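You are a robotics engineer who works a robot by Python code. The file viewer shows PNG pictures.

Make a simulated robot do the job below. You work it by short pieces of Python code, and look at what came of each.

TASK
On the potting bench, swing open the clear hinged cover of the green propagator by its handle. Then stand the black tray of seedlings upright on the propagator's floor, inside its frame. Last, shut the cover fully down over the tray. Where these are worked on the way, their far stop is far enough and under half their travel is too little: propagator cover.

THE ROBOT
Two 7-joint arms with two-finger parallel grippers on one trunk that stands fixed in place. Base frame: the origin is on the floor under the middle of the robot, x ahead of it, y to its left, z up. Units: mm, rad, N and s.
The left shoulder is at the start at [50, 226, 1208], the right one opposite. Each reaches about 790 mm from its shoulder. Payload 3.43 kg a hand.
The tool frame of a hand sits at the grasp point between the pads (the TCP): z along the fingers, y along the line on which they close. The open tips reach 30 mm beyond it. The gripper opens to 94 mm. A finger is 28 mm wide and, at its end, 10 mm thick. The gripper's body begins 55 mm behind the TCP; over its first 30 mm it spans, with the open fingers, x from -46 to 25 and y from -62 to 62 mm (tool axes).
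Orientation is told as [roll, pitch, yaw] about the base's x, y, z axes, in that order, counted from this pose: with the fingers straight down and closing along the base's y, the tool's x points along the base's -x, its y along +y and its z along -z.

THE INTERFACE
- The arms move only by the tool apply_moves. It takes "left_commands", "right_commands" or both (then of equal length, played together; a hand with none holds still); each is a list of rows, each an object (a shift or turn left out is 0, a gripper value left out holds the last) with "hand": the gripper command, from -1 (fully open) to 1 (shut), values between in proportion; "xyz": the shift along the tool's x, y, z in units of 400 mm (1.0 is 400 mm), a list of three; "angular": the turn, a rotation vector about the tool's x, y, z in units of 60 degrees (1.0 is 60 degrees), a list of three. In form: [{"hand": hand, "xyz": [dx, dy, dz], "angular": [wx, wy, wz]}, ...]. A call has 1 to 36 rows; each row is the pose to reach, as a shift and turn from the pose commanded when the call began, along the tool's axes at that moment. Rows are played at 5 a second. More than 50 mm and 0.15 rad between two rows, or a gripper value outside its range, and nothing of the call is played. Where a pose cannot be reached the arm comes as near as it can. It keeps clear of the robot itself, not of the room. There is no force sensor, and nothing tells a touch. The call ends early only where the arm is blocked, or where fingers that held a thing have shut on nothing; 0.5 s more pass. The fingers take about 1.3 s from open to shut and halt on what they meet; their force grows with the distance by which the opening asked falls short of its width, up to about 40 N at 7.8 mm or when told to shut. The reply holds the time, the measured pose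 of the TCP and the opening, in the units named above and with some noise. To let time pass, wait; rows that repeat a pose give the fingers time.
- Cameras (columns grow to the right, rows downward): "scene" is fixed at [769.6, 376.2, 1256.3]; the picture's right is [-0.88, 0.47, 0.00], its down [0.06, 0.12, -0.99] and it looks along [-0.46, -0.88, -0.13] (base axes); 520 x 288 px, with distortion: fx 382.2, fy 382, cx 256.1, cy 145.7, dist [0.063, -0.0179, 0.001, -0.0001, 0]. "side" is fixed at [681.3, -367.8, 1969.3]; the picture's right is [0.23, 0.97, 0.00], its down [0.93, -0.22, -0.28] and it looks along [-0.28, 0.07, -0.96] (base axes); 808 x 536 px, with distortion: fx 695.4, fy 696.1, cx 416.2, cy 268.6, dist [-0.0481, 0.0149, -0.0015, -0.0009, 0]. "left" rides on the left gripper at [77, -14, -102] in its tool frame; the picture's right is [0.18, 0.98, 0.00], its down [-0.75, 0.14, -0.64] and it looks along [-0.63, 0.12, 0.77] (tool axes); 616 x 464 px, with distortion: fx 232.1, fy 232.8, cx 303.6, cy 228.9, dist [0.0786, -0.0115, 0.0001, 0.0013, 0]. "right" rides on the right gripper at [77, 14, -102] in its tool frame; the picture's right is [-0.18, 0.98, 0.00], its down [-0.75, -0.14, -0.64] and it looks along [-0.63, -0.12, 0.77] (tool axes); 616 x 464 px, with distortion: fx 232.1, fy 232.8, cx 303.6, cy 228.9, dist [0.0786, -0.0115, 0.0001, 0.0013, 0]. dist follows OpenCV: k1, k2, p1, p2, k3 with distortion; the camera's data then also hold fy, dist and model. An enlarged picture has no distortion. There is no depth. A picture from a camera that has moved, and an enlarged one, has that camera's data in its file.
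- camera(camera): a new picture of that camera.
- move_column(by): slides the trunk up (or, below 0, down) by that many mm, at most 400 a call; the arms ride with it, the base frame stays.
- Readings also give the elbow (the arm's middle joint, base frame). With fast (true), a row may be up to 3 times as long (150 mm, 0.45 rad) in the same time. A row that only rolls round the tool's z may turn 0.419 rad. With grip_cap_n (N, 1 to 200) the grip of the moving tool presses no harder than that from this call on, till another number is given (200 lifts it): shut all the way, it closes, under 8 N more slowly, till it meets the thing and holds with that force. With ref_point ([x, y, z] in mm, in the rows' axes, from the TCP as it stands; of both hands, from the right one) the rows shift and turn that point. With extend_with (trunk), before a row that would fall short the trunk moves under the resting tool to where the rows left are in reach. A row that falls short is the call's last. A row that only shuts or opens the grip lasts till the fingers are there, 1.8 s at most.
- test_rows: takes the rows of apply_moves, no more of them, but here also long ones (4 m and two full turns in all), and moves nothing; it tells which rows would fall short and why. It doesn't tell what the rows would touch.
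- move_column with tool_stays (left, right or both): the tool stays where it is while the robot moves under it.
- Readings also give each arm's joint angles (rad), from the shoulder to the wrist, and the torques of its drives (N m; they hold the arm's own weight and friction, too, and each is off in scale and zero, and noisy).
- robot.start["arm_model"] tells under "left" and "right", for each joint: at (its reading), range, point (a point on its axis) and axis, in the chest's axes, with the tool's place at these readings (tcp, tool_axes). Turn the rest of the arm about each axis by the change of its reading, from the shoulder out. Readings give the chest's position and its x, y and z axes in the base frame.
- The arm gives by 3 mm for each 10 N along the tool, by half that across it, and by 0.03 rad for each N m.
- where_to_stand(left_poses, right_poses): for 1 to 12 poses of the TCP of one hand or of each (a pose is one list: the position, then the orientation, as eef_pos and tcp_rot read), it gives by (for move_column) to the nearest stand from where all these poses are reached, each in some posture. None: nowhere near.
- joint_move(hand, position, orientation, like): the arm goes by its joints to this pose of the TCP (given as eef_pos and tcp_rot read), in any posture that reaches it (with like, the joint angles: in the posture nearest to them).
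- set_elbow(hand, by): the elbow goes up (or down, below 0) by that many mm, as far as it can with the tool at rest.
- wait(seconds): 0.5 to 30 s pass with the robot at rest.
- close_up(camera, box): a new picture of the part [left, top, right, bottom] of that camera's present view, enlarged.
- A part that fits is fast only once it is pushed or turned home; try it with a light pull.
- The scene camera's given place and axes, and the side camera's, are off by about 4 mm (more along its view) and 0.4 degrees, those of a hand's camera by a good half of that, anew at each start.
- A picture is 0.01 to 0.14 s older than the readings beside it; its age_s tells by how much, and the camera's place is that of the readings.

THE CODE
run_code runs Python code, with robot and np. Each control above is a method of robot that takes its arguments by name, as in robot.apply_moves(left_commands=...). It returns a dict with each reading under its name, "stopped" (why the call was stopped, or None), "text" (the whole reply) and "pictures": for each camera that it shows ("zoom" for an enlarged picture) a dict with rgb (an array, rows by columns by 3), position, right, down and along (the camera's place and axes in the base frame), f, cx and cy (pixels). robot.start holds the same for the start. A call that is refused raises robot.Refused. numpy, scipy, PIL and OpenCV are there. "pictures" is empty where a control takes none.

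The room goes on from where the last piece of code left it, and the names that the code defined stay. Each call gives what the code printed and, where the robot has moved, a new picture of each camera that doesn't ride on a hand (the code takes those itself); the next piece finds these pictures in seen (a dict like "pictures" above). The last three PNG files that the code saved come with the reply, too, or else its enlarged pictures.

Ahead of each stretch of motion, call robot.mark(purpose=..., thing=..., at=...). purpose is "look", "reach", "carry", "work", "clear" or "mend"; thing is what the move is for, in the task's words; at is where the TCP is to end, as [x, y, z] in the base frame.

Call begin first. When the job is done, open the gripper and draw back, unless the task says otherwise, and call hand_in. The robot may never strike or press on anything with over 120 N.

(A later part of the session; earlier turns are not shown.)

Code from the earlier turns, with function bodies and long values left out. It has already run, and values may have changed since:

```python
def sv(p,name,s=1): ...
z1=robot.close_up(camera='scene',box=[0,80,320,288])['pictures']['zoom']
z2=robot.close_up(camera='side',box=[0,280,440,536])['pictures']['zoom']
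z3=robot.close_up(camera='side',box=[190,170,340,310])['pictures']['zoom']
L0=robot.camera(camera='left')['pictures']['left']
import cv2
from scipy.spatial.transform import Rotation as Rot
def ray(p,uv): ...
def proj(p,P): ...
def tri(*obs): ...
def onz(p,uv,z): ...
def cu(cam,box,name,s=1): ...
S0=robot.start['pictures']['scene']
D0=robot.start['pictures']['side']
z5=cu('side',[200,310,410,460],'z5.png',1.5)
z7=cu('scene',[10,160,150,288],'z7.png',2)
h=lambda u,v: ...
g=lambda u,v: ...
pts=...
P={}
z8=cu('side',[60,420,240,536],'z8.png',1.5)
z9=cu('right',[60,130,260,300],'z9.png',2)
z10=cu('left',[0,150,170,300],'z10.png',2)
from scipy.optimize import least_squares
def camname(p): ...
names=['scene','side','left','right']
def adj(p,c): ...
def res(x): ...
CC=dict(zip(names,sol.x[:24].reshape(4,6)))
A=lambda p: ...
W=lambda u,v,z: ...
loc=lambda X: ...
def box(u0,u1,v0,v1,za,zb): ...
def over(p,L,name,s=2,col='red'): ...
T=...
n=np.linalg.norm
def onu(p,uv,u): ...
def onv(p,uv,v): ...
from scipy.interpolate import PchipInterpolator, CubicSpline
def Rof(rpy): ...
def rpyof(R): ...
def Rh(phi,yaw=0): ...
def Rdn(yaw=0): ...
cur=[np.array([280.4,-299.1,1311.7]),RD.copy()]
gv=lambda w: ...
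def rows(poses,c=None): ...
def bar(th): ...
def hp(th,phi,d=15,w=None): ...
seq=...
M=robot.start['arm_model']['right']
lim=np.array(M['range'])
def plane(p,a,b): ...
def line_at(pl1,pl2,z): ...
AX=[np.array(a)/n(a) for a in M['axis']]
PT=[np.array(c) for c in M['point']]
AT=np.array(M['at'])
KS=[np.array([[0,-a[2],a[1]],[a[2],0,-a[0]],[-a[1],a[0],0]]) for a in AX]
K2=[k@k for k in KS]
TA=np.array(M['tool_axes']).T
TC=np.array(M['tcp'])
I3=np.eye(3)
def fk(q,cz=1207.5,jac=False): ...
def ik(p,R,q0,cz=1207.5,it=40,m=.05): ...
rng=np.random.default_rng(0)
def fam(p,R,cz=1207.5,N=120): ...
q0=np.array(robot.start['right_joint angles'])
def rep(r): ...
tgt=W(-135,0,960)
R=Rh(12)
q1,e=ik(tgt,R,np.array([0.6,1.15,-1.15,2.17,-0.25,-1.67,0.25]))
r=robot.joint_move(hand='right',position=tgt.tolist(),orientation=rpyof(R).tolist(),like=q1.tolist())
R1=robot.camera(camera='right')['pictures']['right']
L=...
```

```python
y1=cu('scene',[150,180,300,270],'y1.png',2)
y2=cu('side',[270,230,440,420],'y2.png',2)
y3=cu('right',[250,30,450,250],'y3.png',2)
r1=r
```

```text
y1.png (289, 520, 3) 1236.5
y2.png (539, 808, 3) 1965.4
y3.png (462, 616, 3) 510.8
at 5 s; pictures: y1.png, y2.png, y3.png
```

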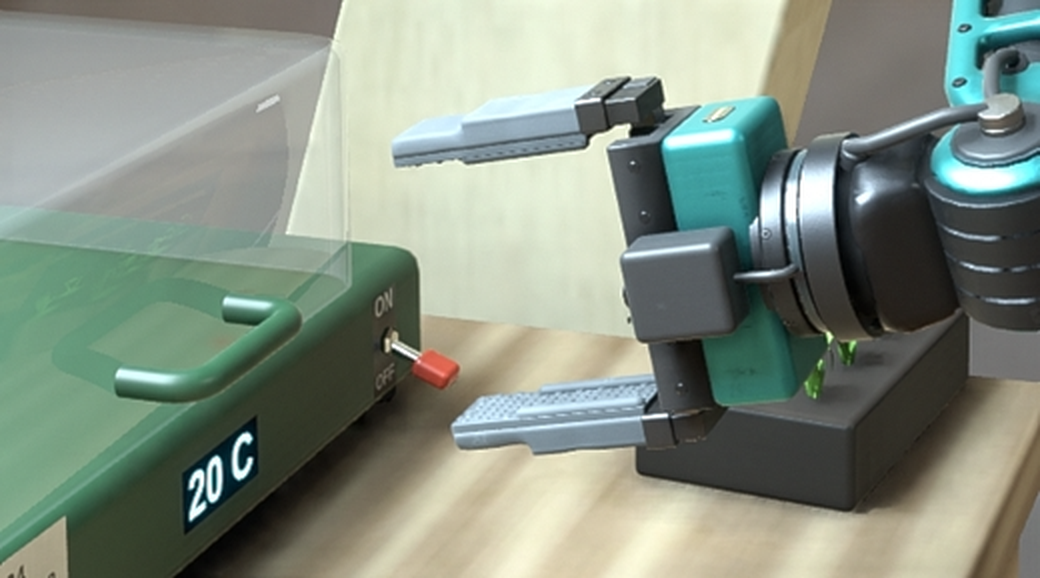

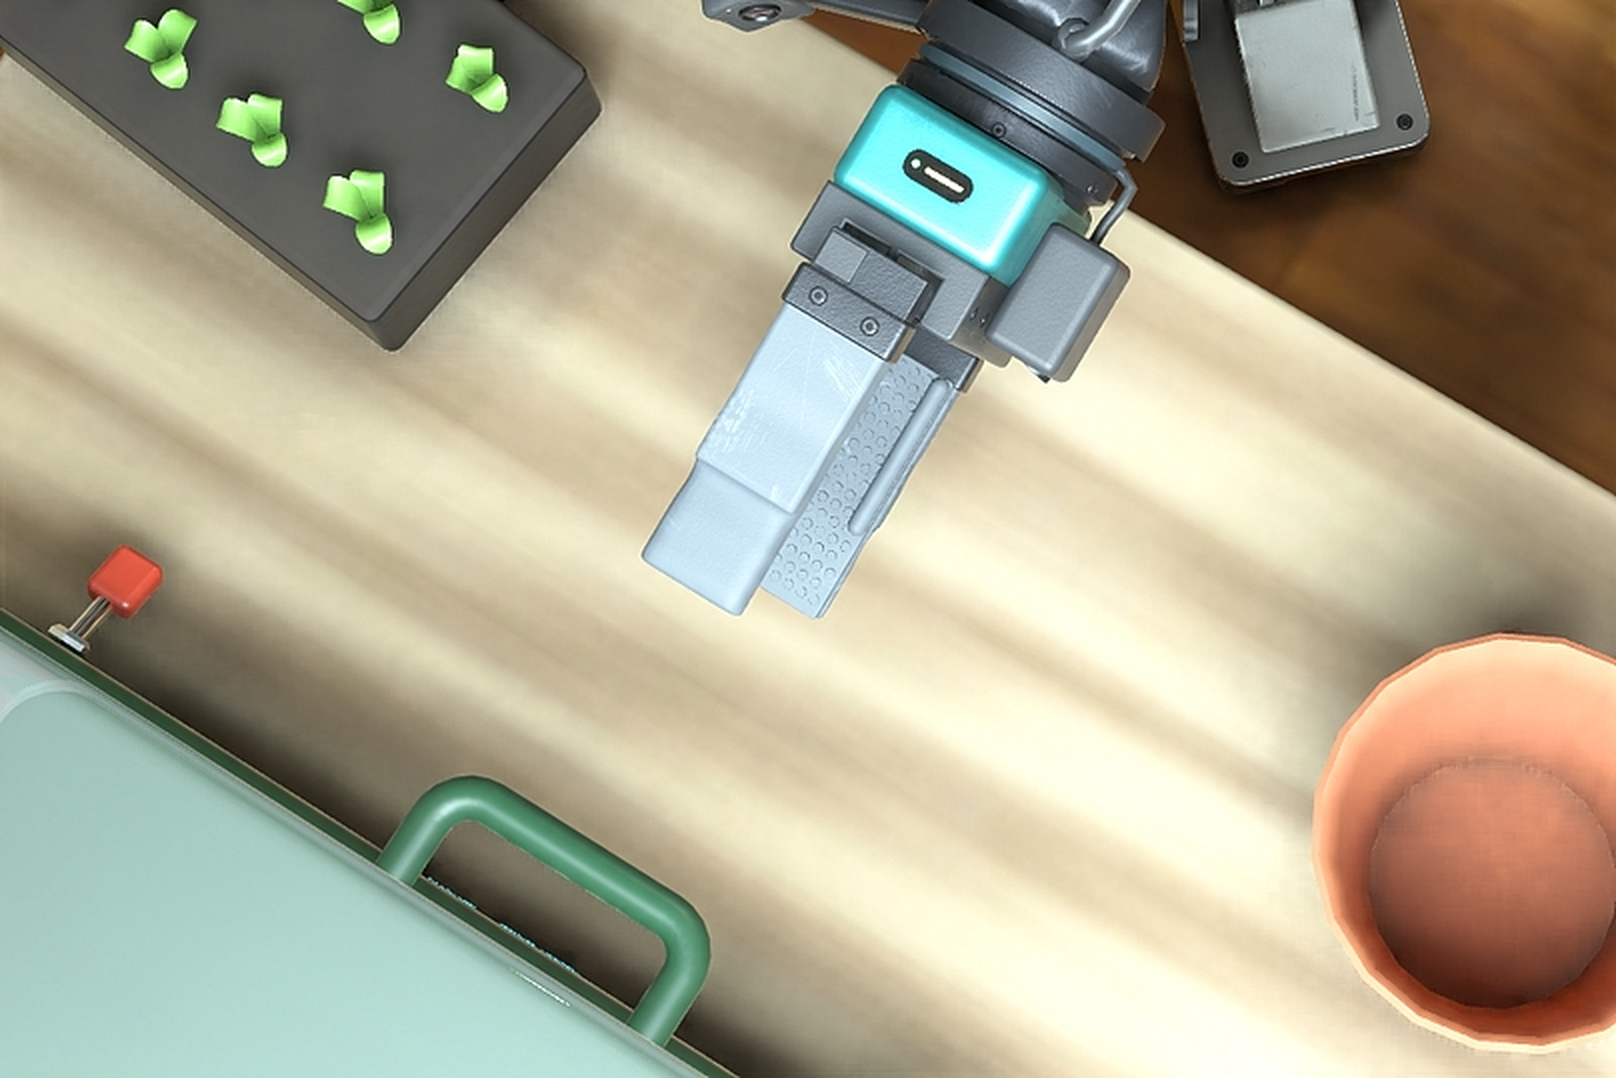

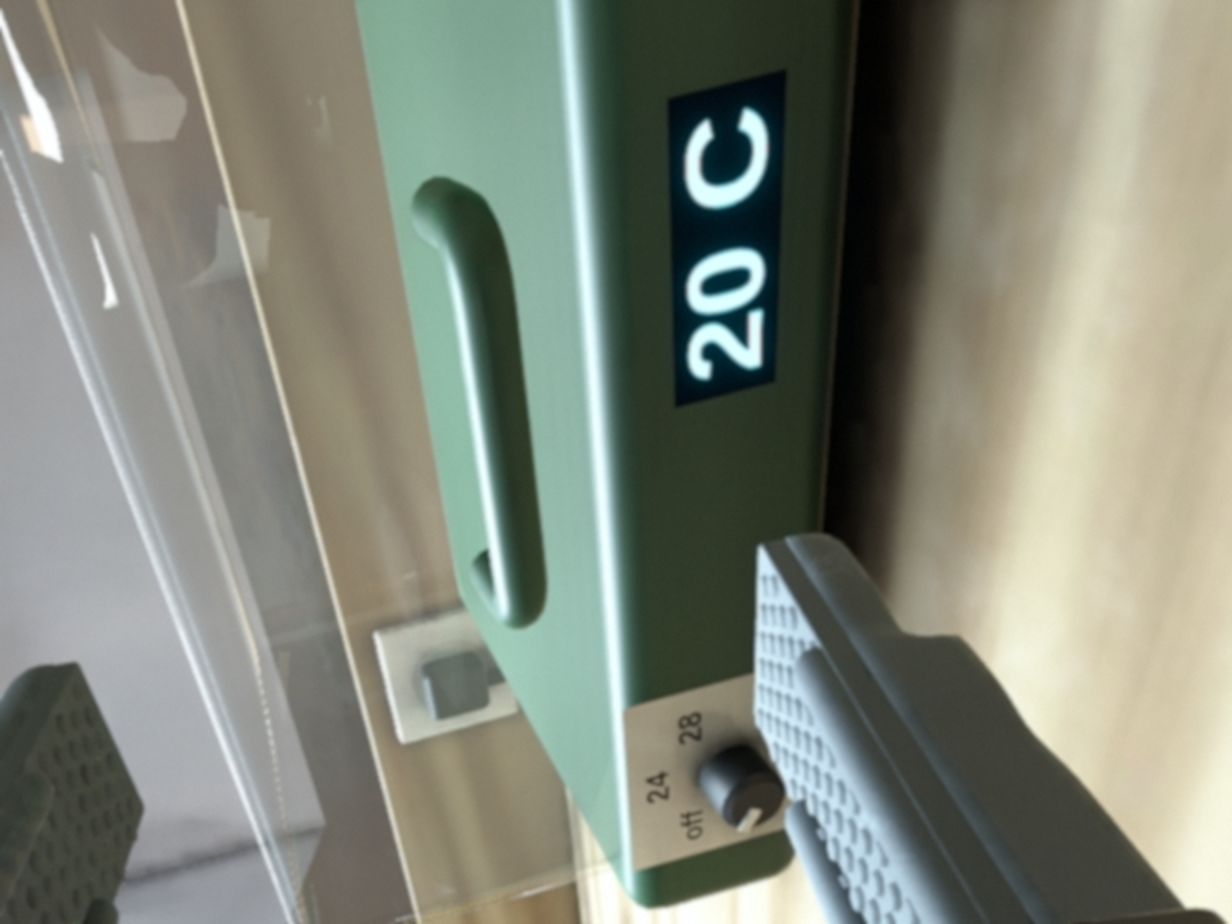

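```python
def camname(p):
    if n(np.array(p['position'])-S0['position'])<1:return 'scene'
    if n(np.array(p['position'])-D0['position'])<1:return 'side'
    if n(np.array(p['position'])-L0['position'])<15:return 'left'
    return 'right'
def adj(p,c):
    q=dict(p);B=np.c_[p['right'],p['down'],p['along']];B2=B@cv2.Rodrigues(np.array(c[3:]))[0]
    q['position']=np.array(p['position'])+B@c[:3]
    q['right'],q['down'],q['along']=B2.T
    return q
for k in list(pts):
    if k.startswith('tray') or k=='bench corner':pts.pop(k)
pts.update({k:list(v) for k,v in T.items()})
pts['dispTL'].append((y3,h(675,407)));pts['dispTR'].append((y3,h(668,99)));pts['dispBL'].append((y3,h(776,381)));pts['dispBR'].append((y3,h(787,69)))
pts['labTR'].append((y3,h(625,709)));pts['labTL'].append((y3,h(633,871)))
pts['hrootA'].append((y3,h(438,212)));pts['hrootB'].append((y3,h(490,570)))
p1_=np.array(r1['right_eef_pos']);R1_=Rof(r1['right_tcp_rot'])
tips={(-13.5,47,30):[(y1,h(451,427)),(y2,h(815,616)),(y3,h(755,728))],(13.5,47,30):[(y1,h(477,396)),(y3,h(756,545))],
(-13.5,-47,30):[(y1,h(395,166)),(y3,h(144,808))],(13.5,-47,30):[(y3,h(77,662))],(-13.5,-55,30):[(y1,h(391,145)),(y2,h(740,614))],(13.5,-55,30):[(y2,h(640,555))]}
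def BA():
    global CC
    keys=list(pts)
    def res(x):
        C=x.reshape(4,6);r=[];cache={}
        def AA(p):
            if id(p) not in cache:cache[id(p)]=adj(p,C[names.index(camname(p))])
            return cache[id(p)]
        for i in range(4):
            s=1 if i<2 else .6
            r+=list(C[i,:3]/(np.array([3,3,5])*s))+list(C[i,3:]/(np.radians(.3)*s))
        for k in keys:
            ob=[(AA(p),uv) for p,uv in pts[k]];Xk=tri(*ob)[0]
            for p,uv in ob:
                o,d=ray(p,uv);r+=list(np.cross(Xk-o,d)/(2 if k.startswith('lamp') else .8))
        for t,ob in tips.items():
            for p,uv in ob:
                o,d=ray(AA(p),uv);r+=list(np.cross(p1_+R1_@np.array(t)-o,d)/1.)
        return np.array(r)
    s=least_squares(res,np.zeros(24),x_scale=np.tile([1,1,1,.002,.002,.002],4),diff_step=None,loss='soft_l1')
    CC=dict(zip(names,s.x.reshape(4,6)))
    for nm in names:print(nm,CC[nm][:3],np.round(np.degrees(CC[nm][3:]),2).tolist())
    for k in keys:
        P[k],e=tri(*[(A(p),uv) for p,uv in pts[k]]);print(k,loc(P[k]),e)
    for t,ob in tips.items():
        if len(ob)>1:print(t,R1_.T@(tri(*[(A(p),uv) for p,uv in ob])[0]-p1_))
BA()
```

```text
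scene [ 0.  2. -2.] [-0.19, -0.1, -0.08]
side [-0.5 -0.4  1.8] [0.13, -0.01, 0.26]
left [-1.8 -1.4  0.1] [0.12, -0.11, 0.02]
right [-1.5 -2.4  3.4] [0.23, 0.06, 0.08]
hrootA [  2.4 -42.5 919.5] [1.1 1.1 0.4 0.3]
hrootB [  2.5  37.  919.4] [0.6 0.4 0.2 0.5 0.5]
switch [ -27.4 -173.   849.8] [0.4 0.4 0.5]
knob [-20.7 116.6 859.5] [0.6 0.1 0.7]
dispTL [ -3.6   6.3 872.3] [0.4 1.  0.9 0.3]
dispTR [ -2.7 -52.3 871.8] [0.6 0.9 1.2 0.3]
dispBL [ -3.9   6.9 848.6] [0.7 0.3 0.7 0.6]
dispBR [ -3.2 -52.4 847.9] [0.2 0.7 0.5 0.2]
labTL [ -3.3 147.4 890. ] [0.5 0.8 0.5]
labTR [ -3.3  85.7 889.4] [0.5 0.5 0.5]
lampA [ 105.1 -203.4 1243.6] [0.3 0.3]
lampB [ 102.   156.2 1246.9] [2. 2.]
backL [-127.6 -153.8  857.8] [0.6 0.9 0.4]
frontL [-224.4 -143.7  858.7] [0.4 0.5 0.2]
frontR [-240.8 -299.   859.4] [0.5 0.3 0.2]
backR [-144.4 -310.2  859. ] [1.3 1.3 0.5]
frontLb [-223.9 -143.7  822. ] [0.7 0.4 0.4]
backLb [-127.  -154.6  820.9] [0.2 0.2]
bench [-280.5 -309.8  820.4] [0.2 0.2]
s1 [-201.6 -165.   871.7] [0.1 0.4 0.5]
s2 [-205.8 -206.3  869.5] [0.4 0.4 0.6]
s3 [-211.1 -245.6  871.3] [0.2 0.2 0.2]
s4 [-215.9 -284.3  871.5] [0.7 0.2 0.5]
s5 [-151.6 -171.   871.6] [0.3 0.3 0.1]
(-13.5, 47, 30) [-14.2  47.9  29.8]
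(13.5, 47, 30) [13.3 47.5 31.1]
(-13.5, -47, 30) [-13.4 -47.6  30.1]
(-13.5, -55, 30) [-14.3 -55.8  29.5]
at 5 s; pictures: none, as the robot has not moved
```

```python
O=(P['hrootA']+P['hrootB'])/2;O[2]=0
print('bar',[loc(onz(A(z5),g(*uv),919.4)) for uv in[(595,316),(755,418),(572,353),(732,453)]])
print('bar z',[onu(A(y3),h(*uv),-29) for uv in[(486,320),(514,560)]])
for zz in (888,891):
  print(zz,'cover bottom z7',[loc(onz(A(z7),h(*uv),zz)) for uv in[(221,456),(400,488),(620,516),(650,507),(928,295)]])
  print('cover bottom z10',[loc(onz(A(z10),h(*uv),zz)) for uv in[(924,240),(760,95),(620,470),(650,475),(100,150),(680,500)]])
  print('z8',[loc(onz(A(z8),g(*uv),zz)) for uv in[(520,450),(488,400),(800,650),(415,465),(910,807),(262,335),(326,225)]])
print('base rear top',[onu(A(y3),h(*uv),244) for uv in[(357,0),(440,480)]],'base front',[loc(onz(A(z5),g(*uv),880)) for uv in[(70,121),(1100,777)]])
print('bench back',[loc(onz(A(z9),h(*uv),820.5)) for uv in[(352,518),(465,0)]],loc(onz(A(z8),g(0,603),820.5)),loc(onz(A(z10),h(770,595),820.5)))
print('board top',line_at(plane(A(z10),h(0,420),h(680,775)),plane(A(y3),h(183,0),h(414,920)),0) if 0 else '', [onu(A(z10),h(0,420),u) for u in(342,350)],[onu(A(y3),h(300,500),u) for u in(342,350)])
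print('lamp',[loc(onz(A(z2),uv,1244)) for uv in[(37,243),(460,538),(92,174)]],onu(A(z1),(124,38),100),onu(A(z1),(247,32),100),onu(A(R1),h(0,222),101),onu(A(R1),h(267,510),101))
print('bench front',[loc(onz(A(z3),uv,818)) for uv in[(400,41),(808,279)]],[loc(onz(A(y2),h(*uv),818)) for uv in[(1150,218),(1610,492)]])
for k in T:print(k,loc(P[k]))
L=box(0,240,-162,162,890,999)+[(W(-29,-27,919.4),W(-29,27,919.4))]
over(A(z7),L,'a.png');over(A(z8),L,'b.png',1.5);over(A(R1),L,'c.png')
```

```text
bar [array([-35.2, -26.9, 919.4]), array([-34.8,  27.6, 919.4]), array([-23.1, -26.6, 919.4]), array([-23.3,  27.4, 919.4])]
bar z [array([-29. , -24.6, 919.2]), array([-29. ,  24.7, 920. ])]
888 cover bottom z7 [array([232.6, 158.1, 888. ]), array([124. , 160.8, 888. ]), array([  8.5, 154.6, 888. ]), array([  0.8, 142.9, 888. ]), array([   4.6, -156.9,  888. ])]
cover bottom z10 [array([ 10.9, 158.5, 888. ]), array([  4.9,  83.6, 888. ]), array([244.4, 150.1, 888. ]), array([235.7, 159.8, 888. ]), array([248.1, -54.5, 888. ]), array([239.5, 176.1, 888. ])]
z8 [array([ 239.8, -148.7,  888. ]), array([ 235. , -161.6,  888. ]), array([241. , -68.6, 888. ]), array([ 254.8, -167. ,  888. ]), array([254.6, -27.9, 888. ]), array([ 250.6, -214.5,  888. ]), array([ 223.9, -217.3,  888. ])]
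891 cover bottom z7 [array([227. , 163.3, 891. ]), array([119.2, 166. , 891. ]), array([  4.7, 159.8, 891. ]), array([ -3. , 148.2, 891. ]), array([   0.8, -149.1,  891. ])]
cover bottom z10 [array([  8. , 158.3, 891. ]), array([  2. ,  83.9, 891. ]), array([240.3, 149.9, 891. ]), array([231.6, 159.6, 891. ]), array([244. , -53.5, 891. ]), array([235.4, 175.9, 891. ])]
z8 [array([ 239.2, -147.7,  891. ]), array([ 234.4, -160.6,  891. ]), array([240.4, -67.9, 891. ]), array([ 254.1, -165.9,  891. ]), array([253.9, -27.3, 891. ]), array([ 250. , -213.3,  891. ]), array([ 223.3, -216.1,  891. ])]
base rear top [array([244. , -74.7, 888.6]), array([244. , 107. , 888.8])] base front [array([  -3.4, -201.8,  880. ]), array([ -2.9, 160.1, 880. ])]
bench back [array([ 342.7, -305.1,  820.5]), array([ -13.6, -307.3,  820.5])] [ 346.7 -254.9  820.5] [360.6 249.5 820.5]
board top  [array([342. , -10.3, 950.3]), array([350. , -11.6, 945.8])] [array([342. , 134.8, 954.1]), array([350. , 137.7, 953.9])]
lamp [array([ 149.8, -201.6, 1244. ]), array([ 152.1,   97.5, 1244. ]), array([ 102.4, -200.6, 1244. ])] [ 100.   157.1 1226.8] [ 100.  -194.4 1227.3] [ 101.   -59.2 1220.1] [ 101.   152.9 1226.7]
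bench front [array([-283.9, -298.1,  818. ]), array([-284.1,  -71.9,  818. ])] [array([-284.7,   20.2,  818. ]), array([-283.4,  182.2,  818. ])]
backL [-130.  -151.   857.8]
frontL [-226.9 -140.9  858.7]
frontR [-243.3 -296.3  859.4]
backR [-146.9 -307.5  859. ]
frontLb [-226.3 -141.   822. ]
backLb [-129.5 -151.9  820.9]
bench [-282.9 -307.   820.4]
s1 [-204.1 -162.3  871.7]
s2 [-208.2 -203.6  869.5]
s3 [-213.5 -242.8  871.3]
s4 [-218.3 -281.6  871.5]
s5 [-154.1 -168.3  871.6]
at 5 s; pictures: a.png, b.png, c.png
```

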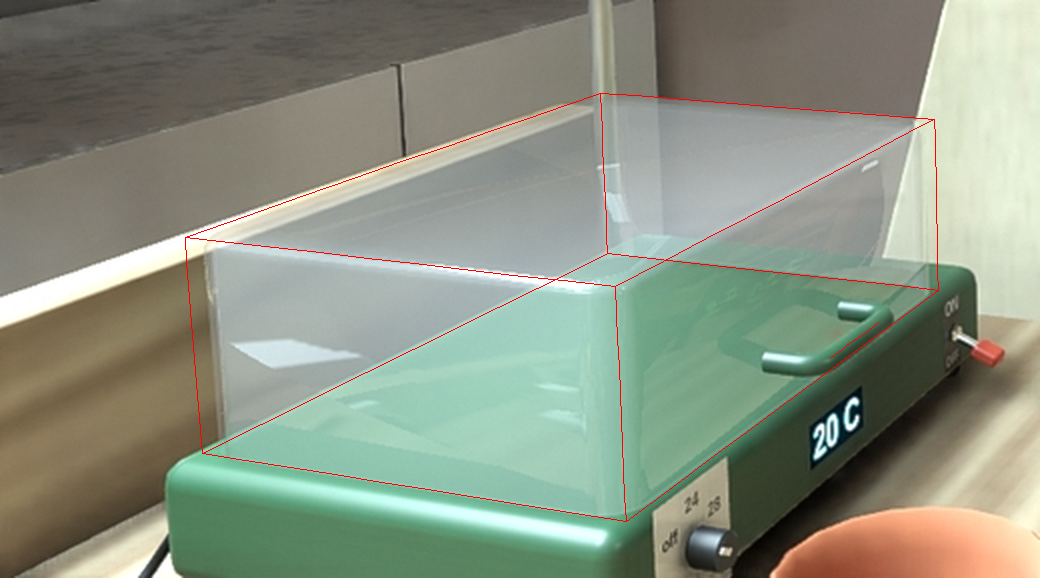

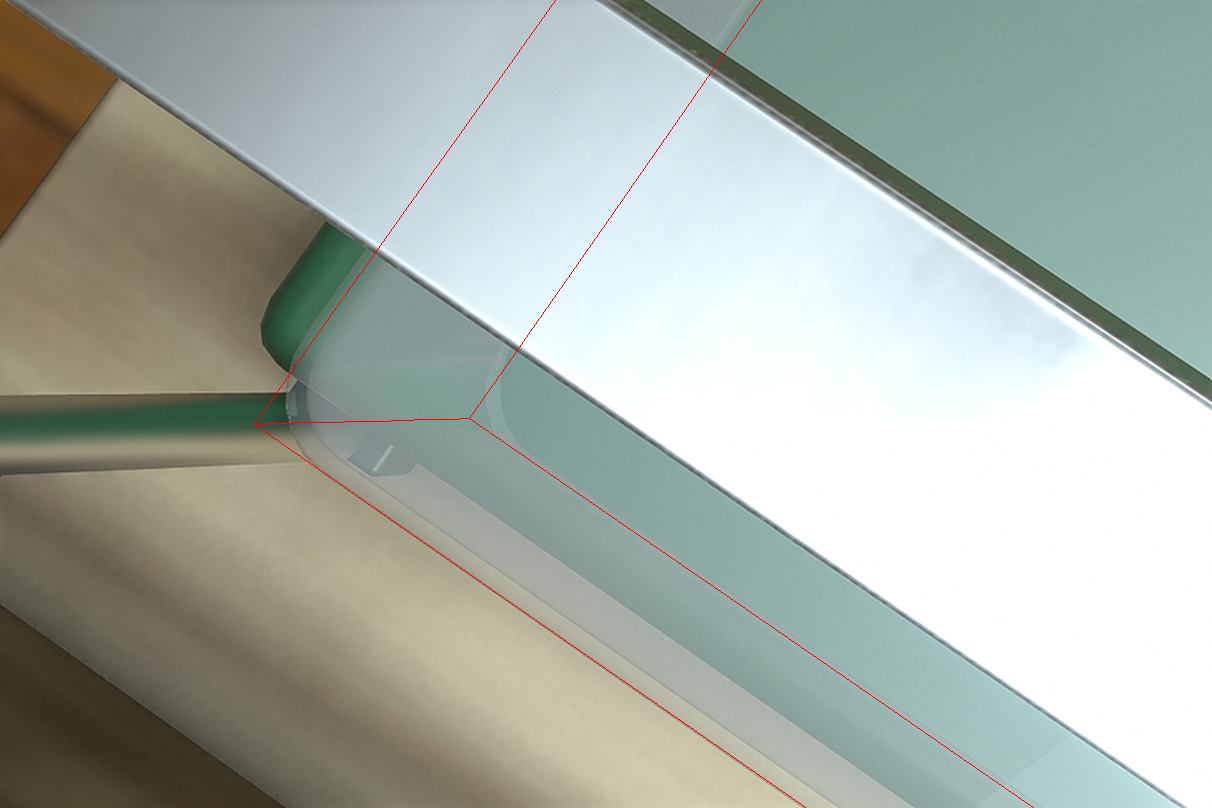

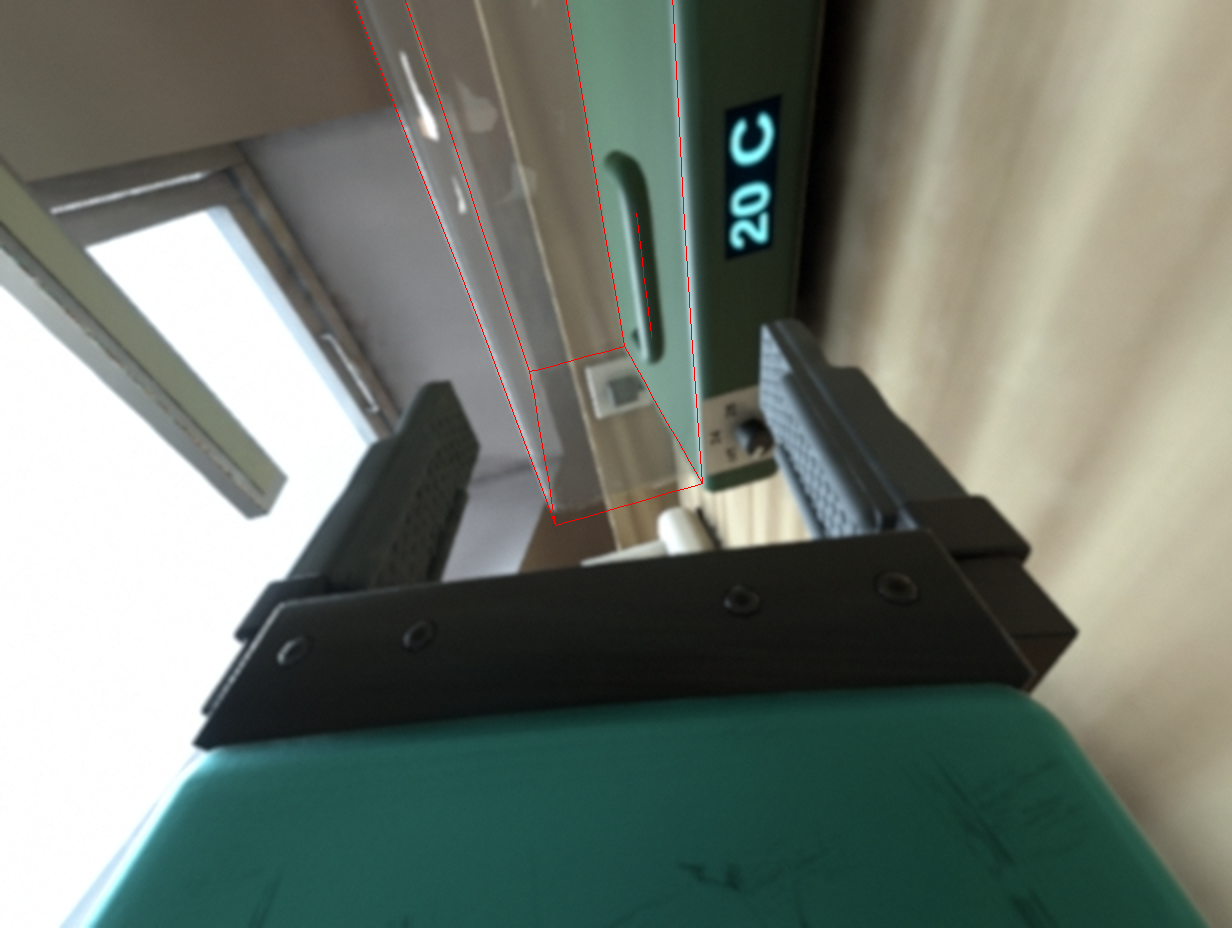

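```python
HU,HZ=240.,891.
def bar(th):
    t=np.radians(th);a,b=-29-HU,919.5-HZ
    return W(HU+a*np.cos(t)+b*np.sin(t),0,HZ-a*np.sin(t)+b*np.cos(t))
def ease(N,a=2,b=2):
    w=np.ones(N)
    for i in range(min(a,N)):w[i]*=(i+1)/(a+1)
    for i in range(min(b,N)):w[-1-i]*=(i+1)/(b+1)
    return np.cumsum(w)/w.sum()
def path(wps,step=35,rstep=.12,a=1,b=2,start=None,w0=None):
    st=start or cur
    Ps=np.array([st[0]]+[w[0] for w in wps]);Rs=[st[1]]+[w[1] for w in wps]
    rv=np.array([Rot.from_matrix(Rs[0].T@R).as_rotvec() for R in Rs])
    Y=np.c_[np.array([loc(p) for p in Ps]),rv]
    seg=np.maximum(n(np.diff(Y[:,:3],axis=0),axis=1)/step,n(np.diff(rv,axis=0),axis=1)/rstep)
    t=np.r_[0,np.cumsum(seg)];f=PchipInterpolator(t,Y)
    tt=np.linspace(0,t[-1],600);YY=f(tt)
    s=np.r_[0,np.cumsum(np.maximum(n(np.diff(YY[:,:3],axis=0),axis=1)/step,n(np.diff(YY[:,3:],axis=0),axis=1)/rstep))]
    N=int(np.ceil(s[-1]+a/2+b/2));ts=np.interp(ease(N,a,b)*s[-1],s,tt)
    ws=None if w0 is None else [w0]+[w[2] for w in wps]
    return [(W(*f(x)[:3]),Rs[0]@Rot.from_rotvec(f(x)[3:]).as_matrix(),None if ws is None else float(np.interp(x,t,ws))) for x in ts]
def test(poses):print(len(poses),robot.test_rows(right_commands=rows(poses))['text'])
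def go(poses,**k):
    r=robot.apply_moves(right_commands=rows(poses),**k)
    cur[:]=[poses[-1][0],poses[-1][1]];rep(r)
    if r['stopped'] or 'short' in r['text']:print(r['text'])
    return r
ps=path([hp(0,7,50,44),hp(0,6,15,36)],step=22,w0=94)
ps.append(hp(0,6,15,0))
phi_of=lambda th:6-8*th/70
test(ps+[hp(t,phi_of(t)) for t in range(8,85,8)])
r=go(ps,grip_cap_n=12)
y4=cu('scene',[130,190,250,270],'y4.png',2)
y5=cu('right',[220,120,400,300],'y5.png',1.5)
```

```text
18 every row is in reach
t 10.9 stop None loc [-44.5   0.3 920.2] err [-0.6  0.3 -0.9] rot err deg [-0.2 -0.2 -0. ] w 12.0
  q [0.546, 1.054, -1.133, 1.667, -0.503, -1.372, 0.41] tau [9.81, 10.31, 3.7, 2.55, -1.04, -0.48, -0.08] elbow [-294.9 -258.3 1070.8] chest [-1.8, 0.4, 1208.4]
y4.png (289, 520, 3) 1389.0
y5.png (462, 616, 3) 605.2
at 11 s; pictures: scene, side, y4.png, y5.png
```

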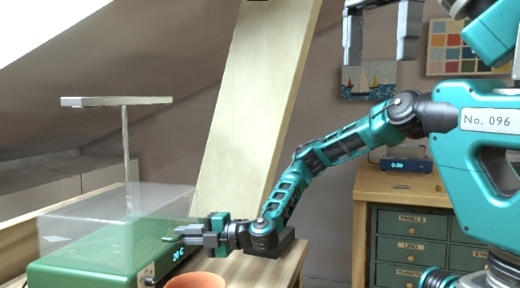

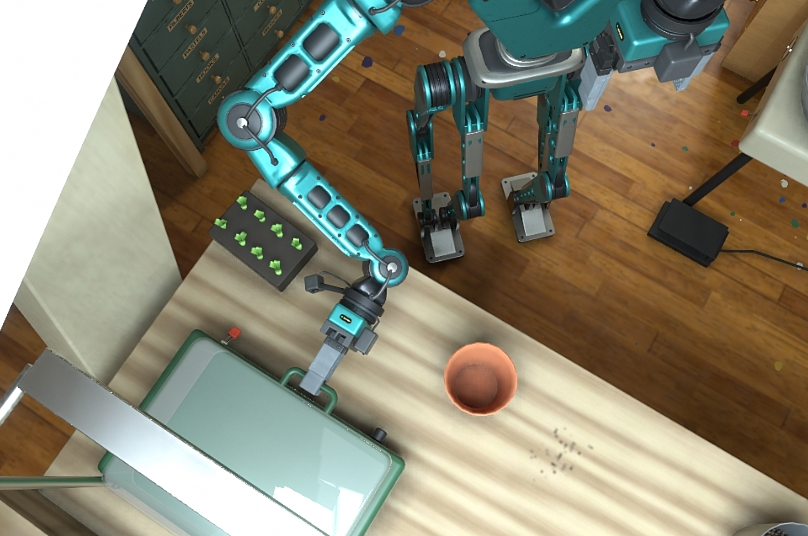

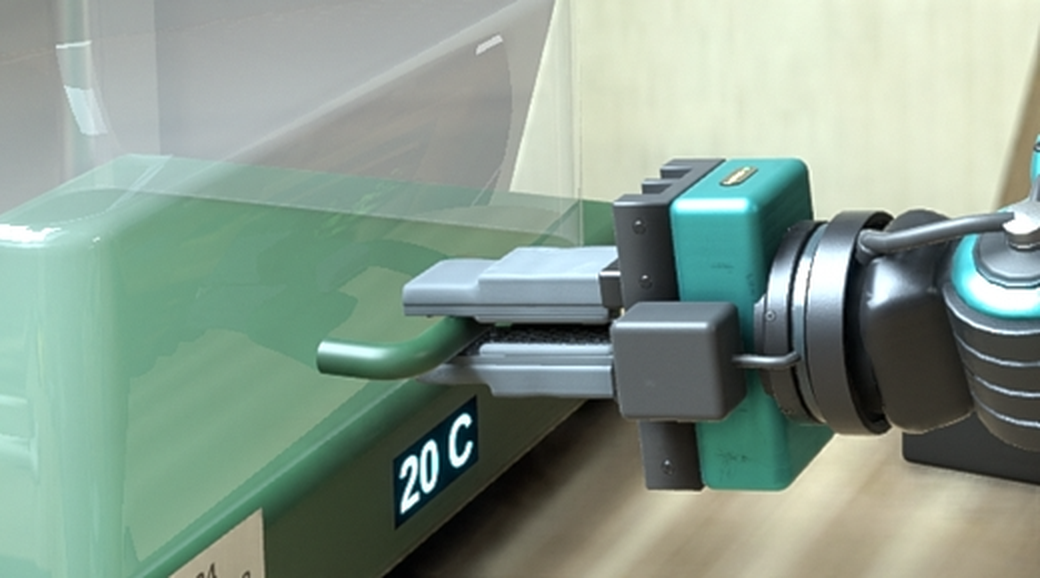

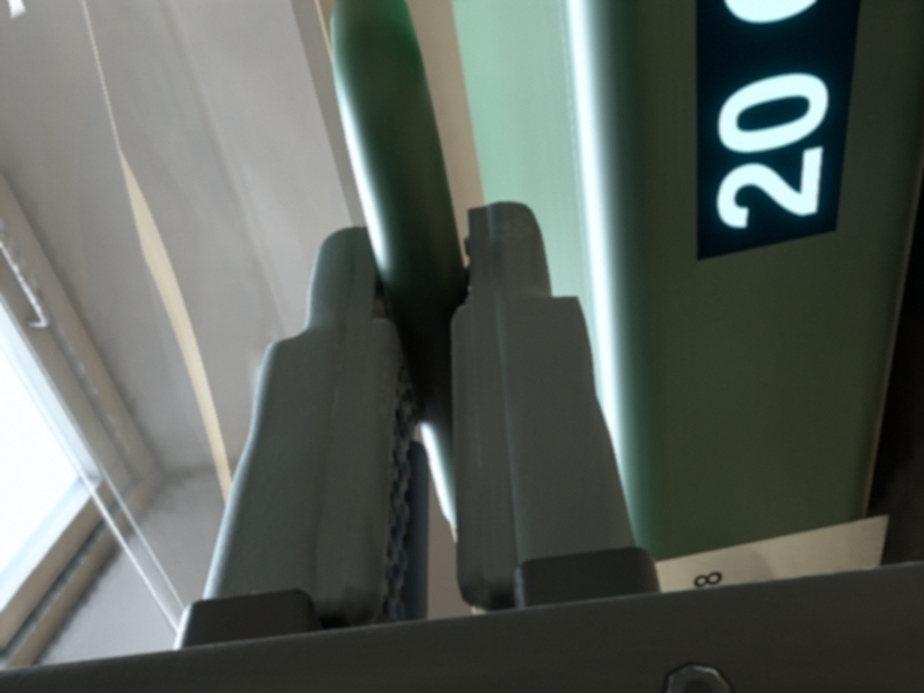

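```python
def cover(th):
    t=np.radians(th)
    def f(X):
        u,v,z=loc(X);a,b=u-HU,z-HZ
        return W(HU+a*np.cos(t)+b*np.sin(t),v,HZ-a*np.sin(t)+b*np.cos(t))
    return [(f(a),f(b)) for a,b in box(0,240,-162,162,890,999)+[(W(-29,-27,919.4),W(-29,27,919.4)),(W(0,40,919.4),W(-15,40,919.4)),(W(0,-40,919.4),W(-15,-40,919.4))]]
robot.mark(purpose='work',thing="propagator cover",at=hp(72,-2)[0].tolist())
r=go([hp(t,phi_of(t)) for t in 16*ease(6,2,1)])
y6=cu('scene',[20,140,240,288],'y6.png',2);over(A(y6),cover(16),'y6.png',2.5)
y7=cu('side',[80,320,420,536],'y7.png',2);over(A(y7),cover(16),'y7.png',1.5)
y5=cu('right',[220,120,400,300],'y5.png',1.5)
```

```text
t 12.4 stop None loc [-25.8   0.  992.5] err [-0.1  0.  -1.1] rot err deg [-0.1 -0.1 -0.1] w 12.0
  q [0.653, 1.159, -1.101, 1.782, -0.403, -1.372, 0.297] tau [11.29, 12.53, 4.74, 2.09, -1.4, -0.67, -0.28] elbow [-285.4 -270.5 1101.9] chest [0.2, 0.1, 1208.5]
y6.png (289, 520, 3) 752.3
y7.png (539, 808, 3) 1625.5
y5.png (462, 616, 3) 605.2
at 12 s; pictures: scene, side, y6.png, y7.png, y5.png
```

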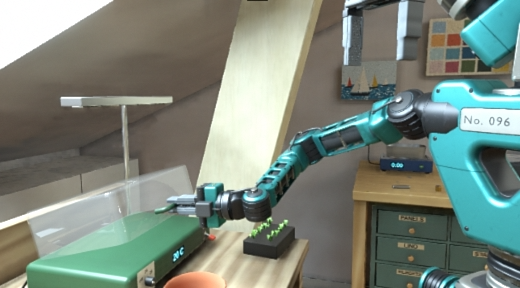

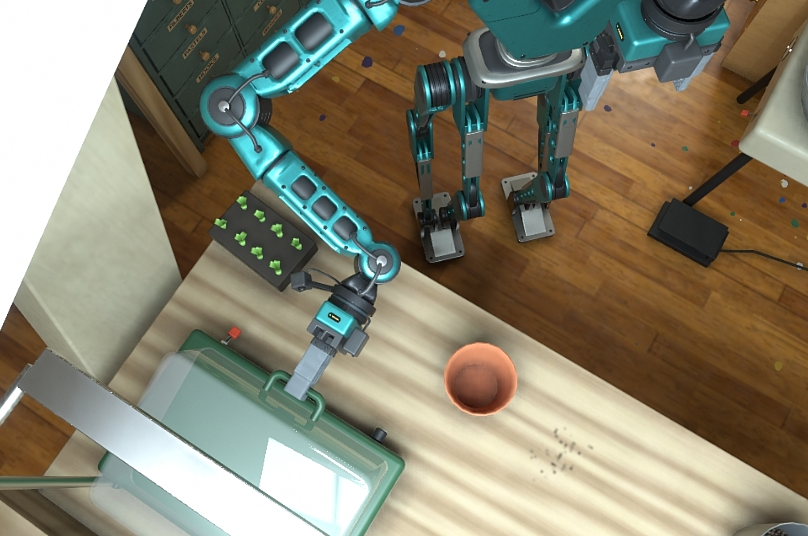

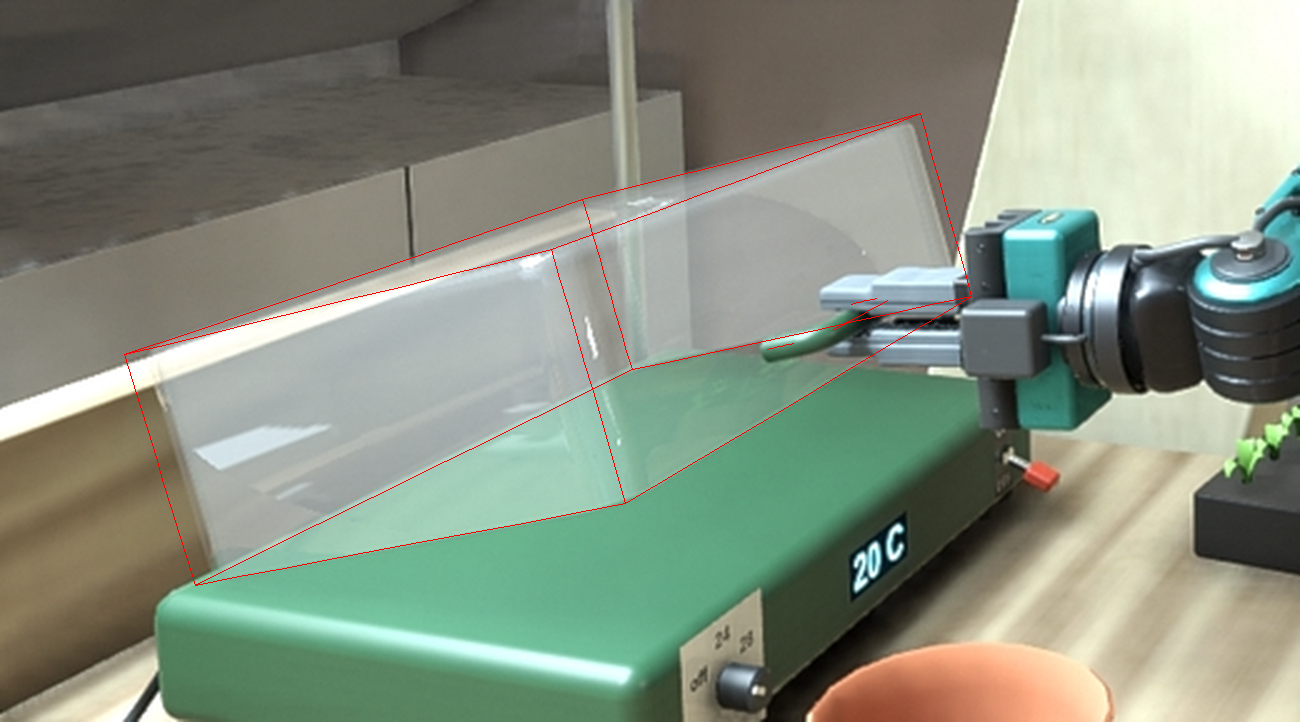

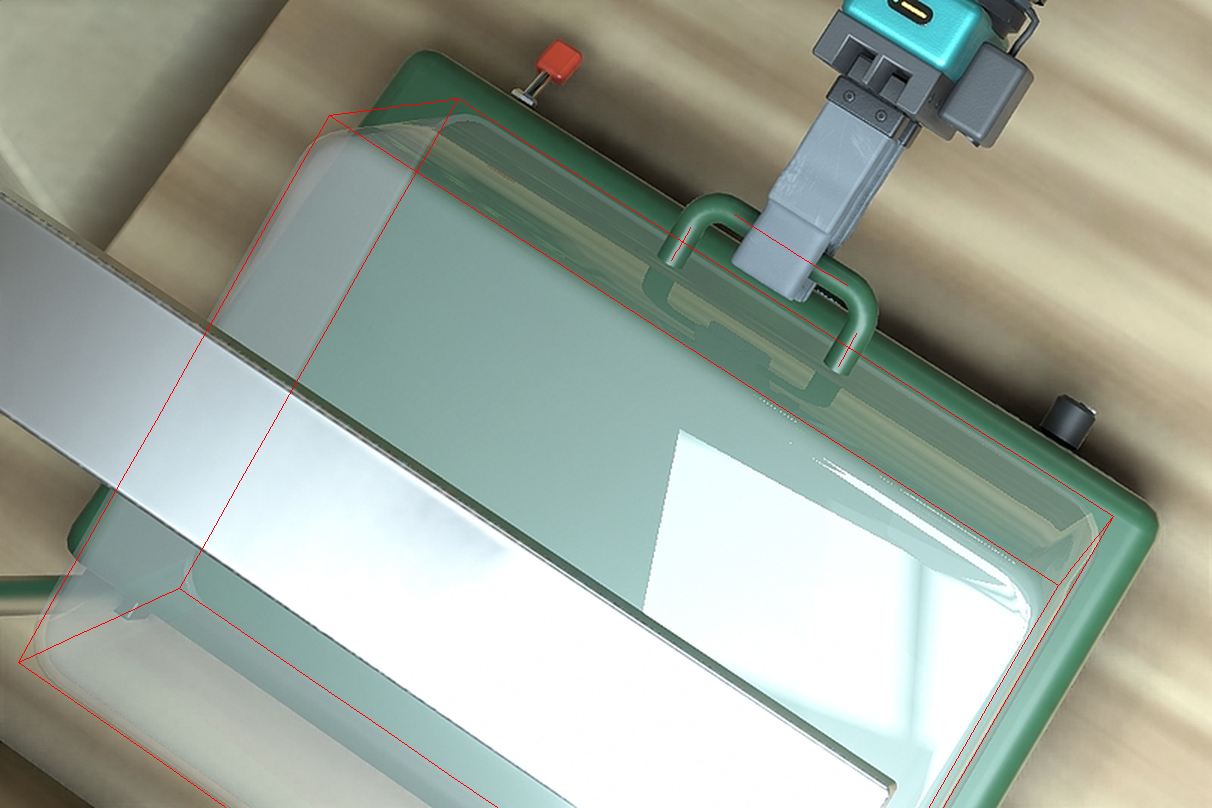

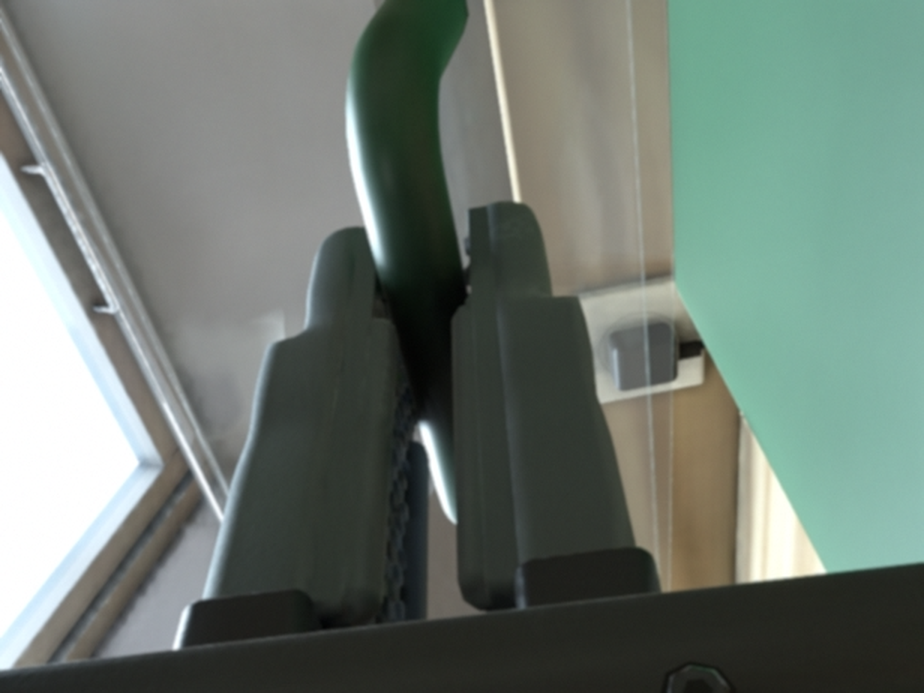

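```python
r=go([hp(t,phi_of(t)) for t in 16+48*ease(11,1,3)])
def chk(th):
    global y6,y7,y5
    y6=cu('scene',[0,85,240,288],'y6.png',2);over(A(y6),cover(th),'y6.png',2.8)
    y7=cu('side',[60,380,380,536],'y7.png',2);over(A(y7),cover(th),'y7.png',1.5)
    y5=robot.camera(camera='right')['pictures']['right'];over(A(y5),cover(th),'y5.png',2)
chk(64)
```

```text
t 15.1 stop None loc [ 130.5    0.  1144.7] err [-2.2  0.  -0.2] rot err deg [-0.2  0.1  0.3] w 11.8
  q [1.021, 1.045, -0.937, 1.258, -0.279, -0.906, -0.045] tau [13.98, 10.49, 4.15, 1.09, -1.22, 0.05, -0.26] elbow [-258.  -218.9 1128.8] chest [-0.8, 0.1, 1208.0]
y6.png (289, 520, 3) 547.3
y7.png (539, 808, 3) 1722.7
at 15 s; pictures: scene, side, y6.png, y7.png, y5.png
```

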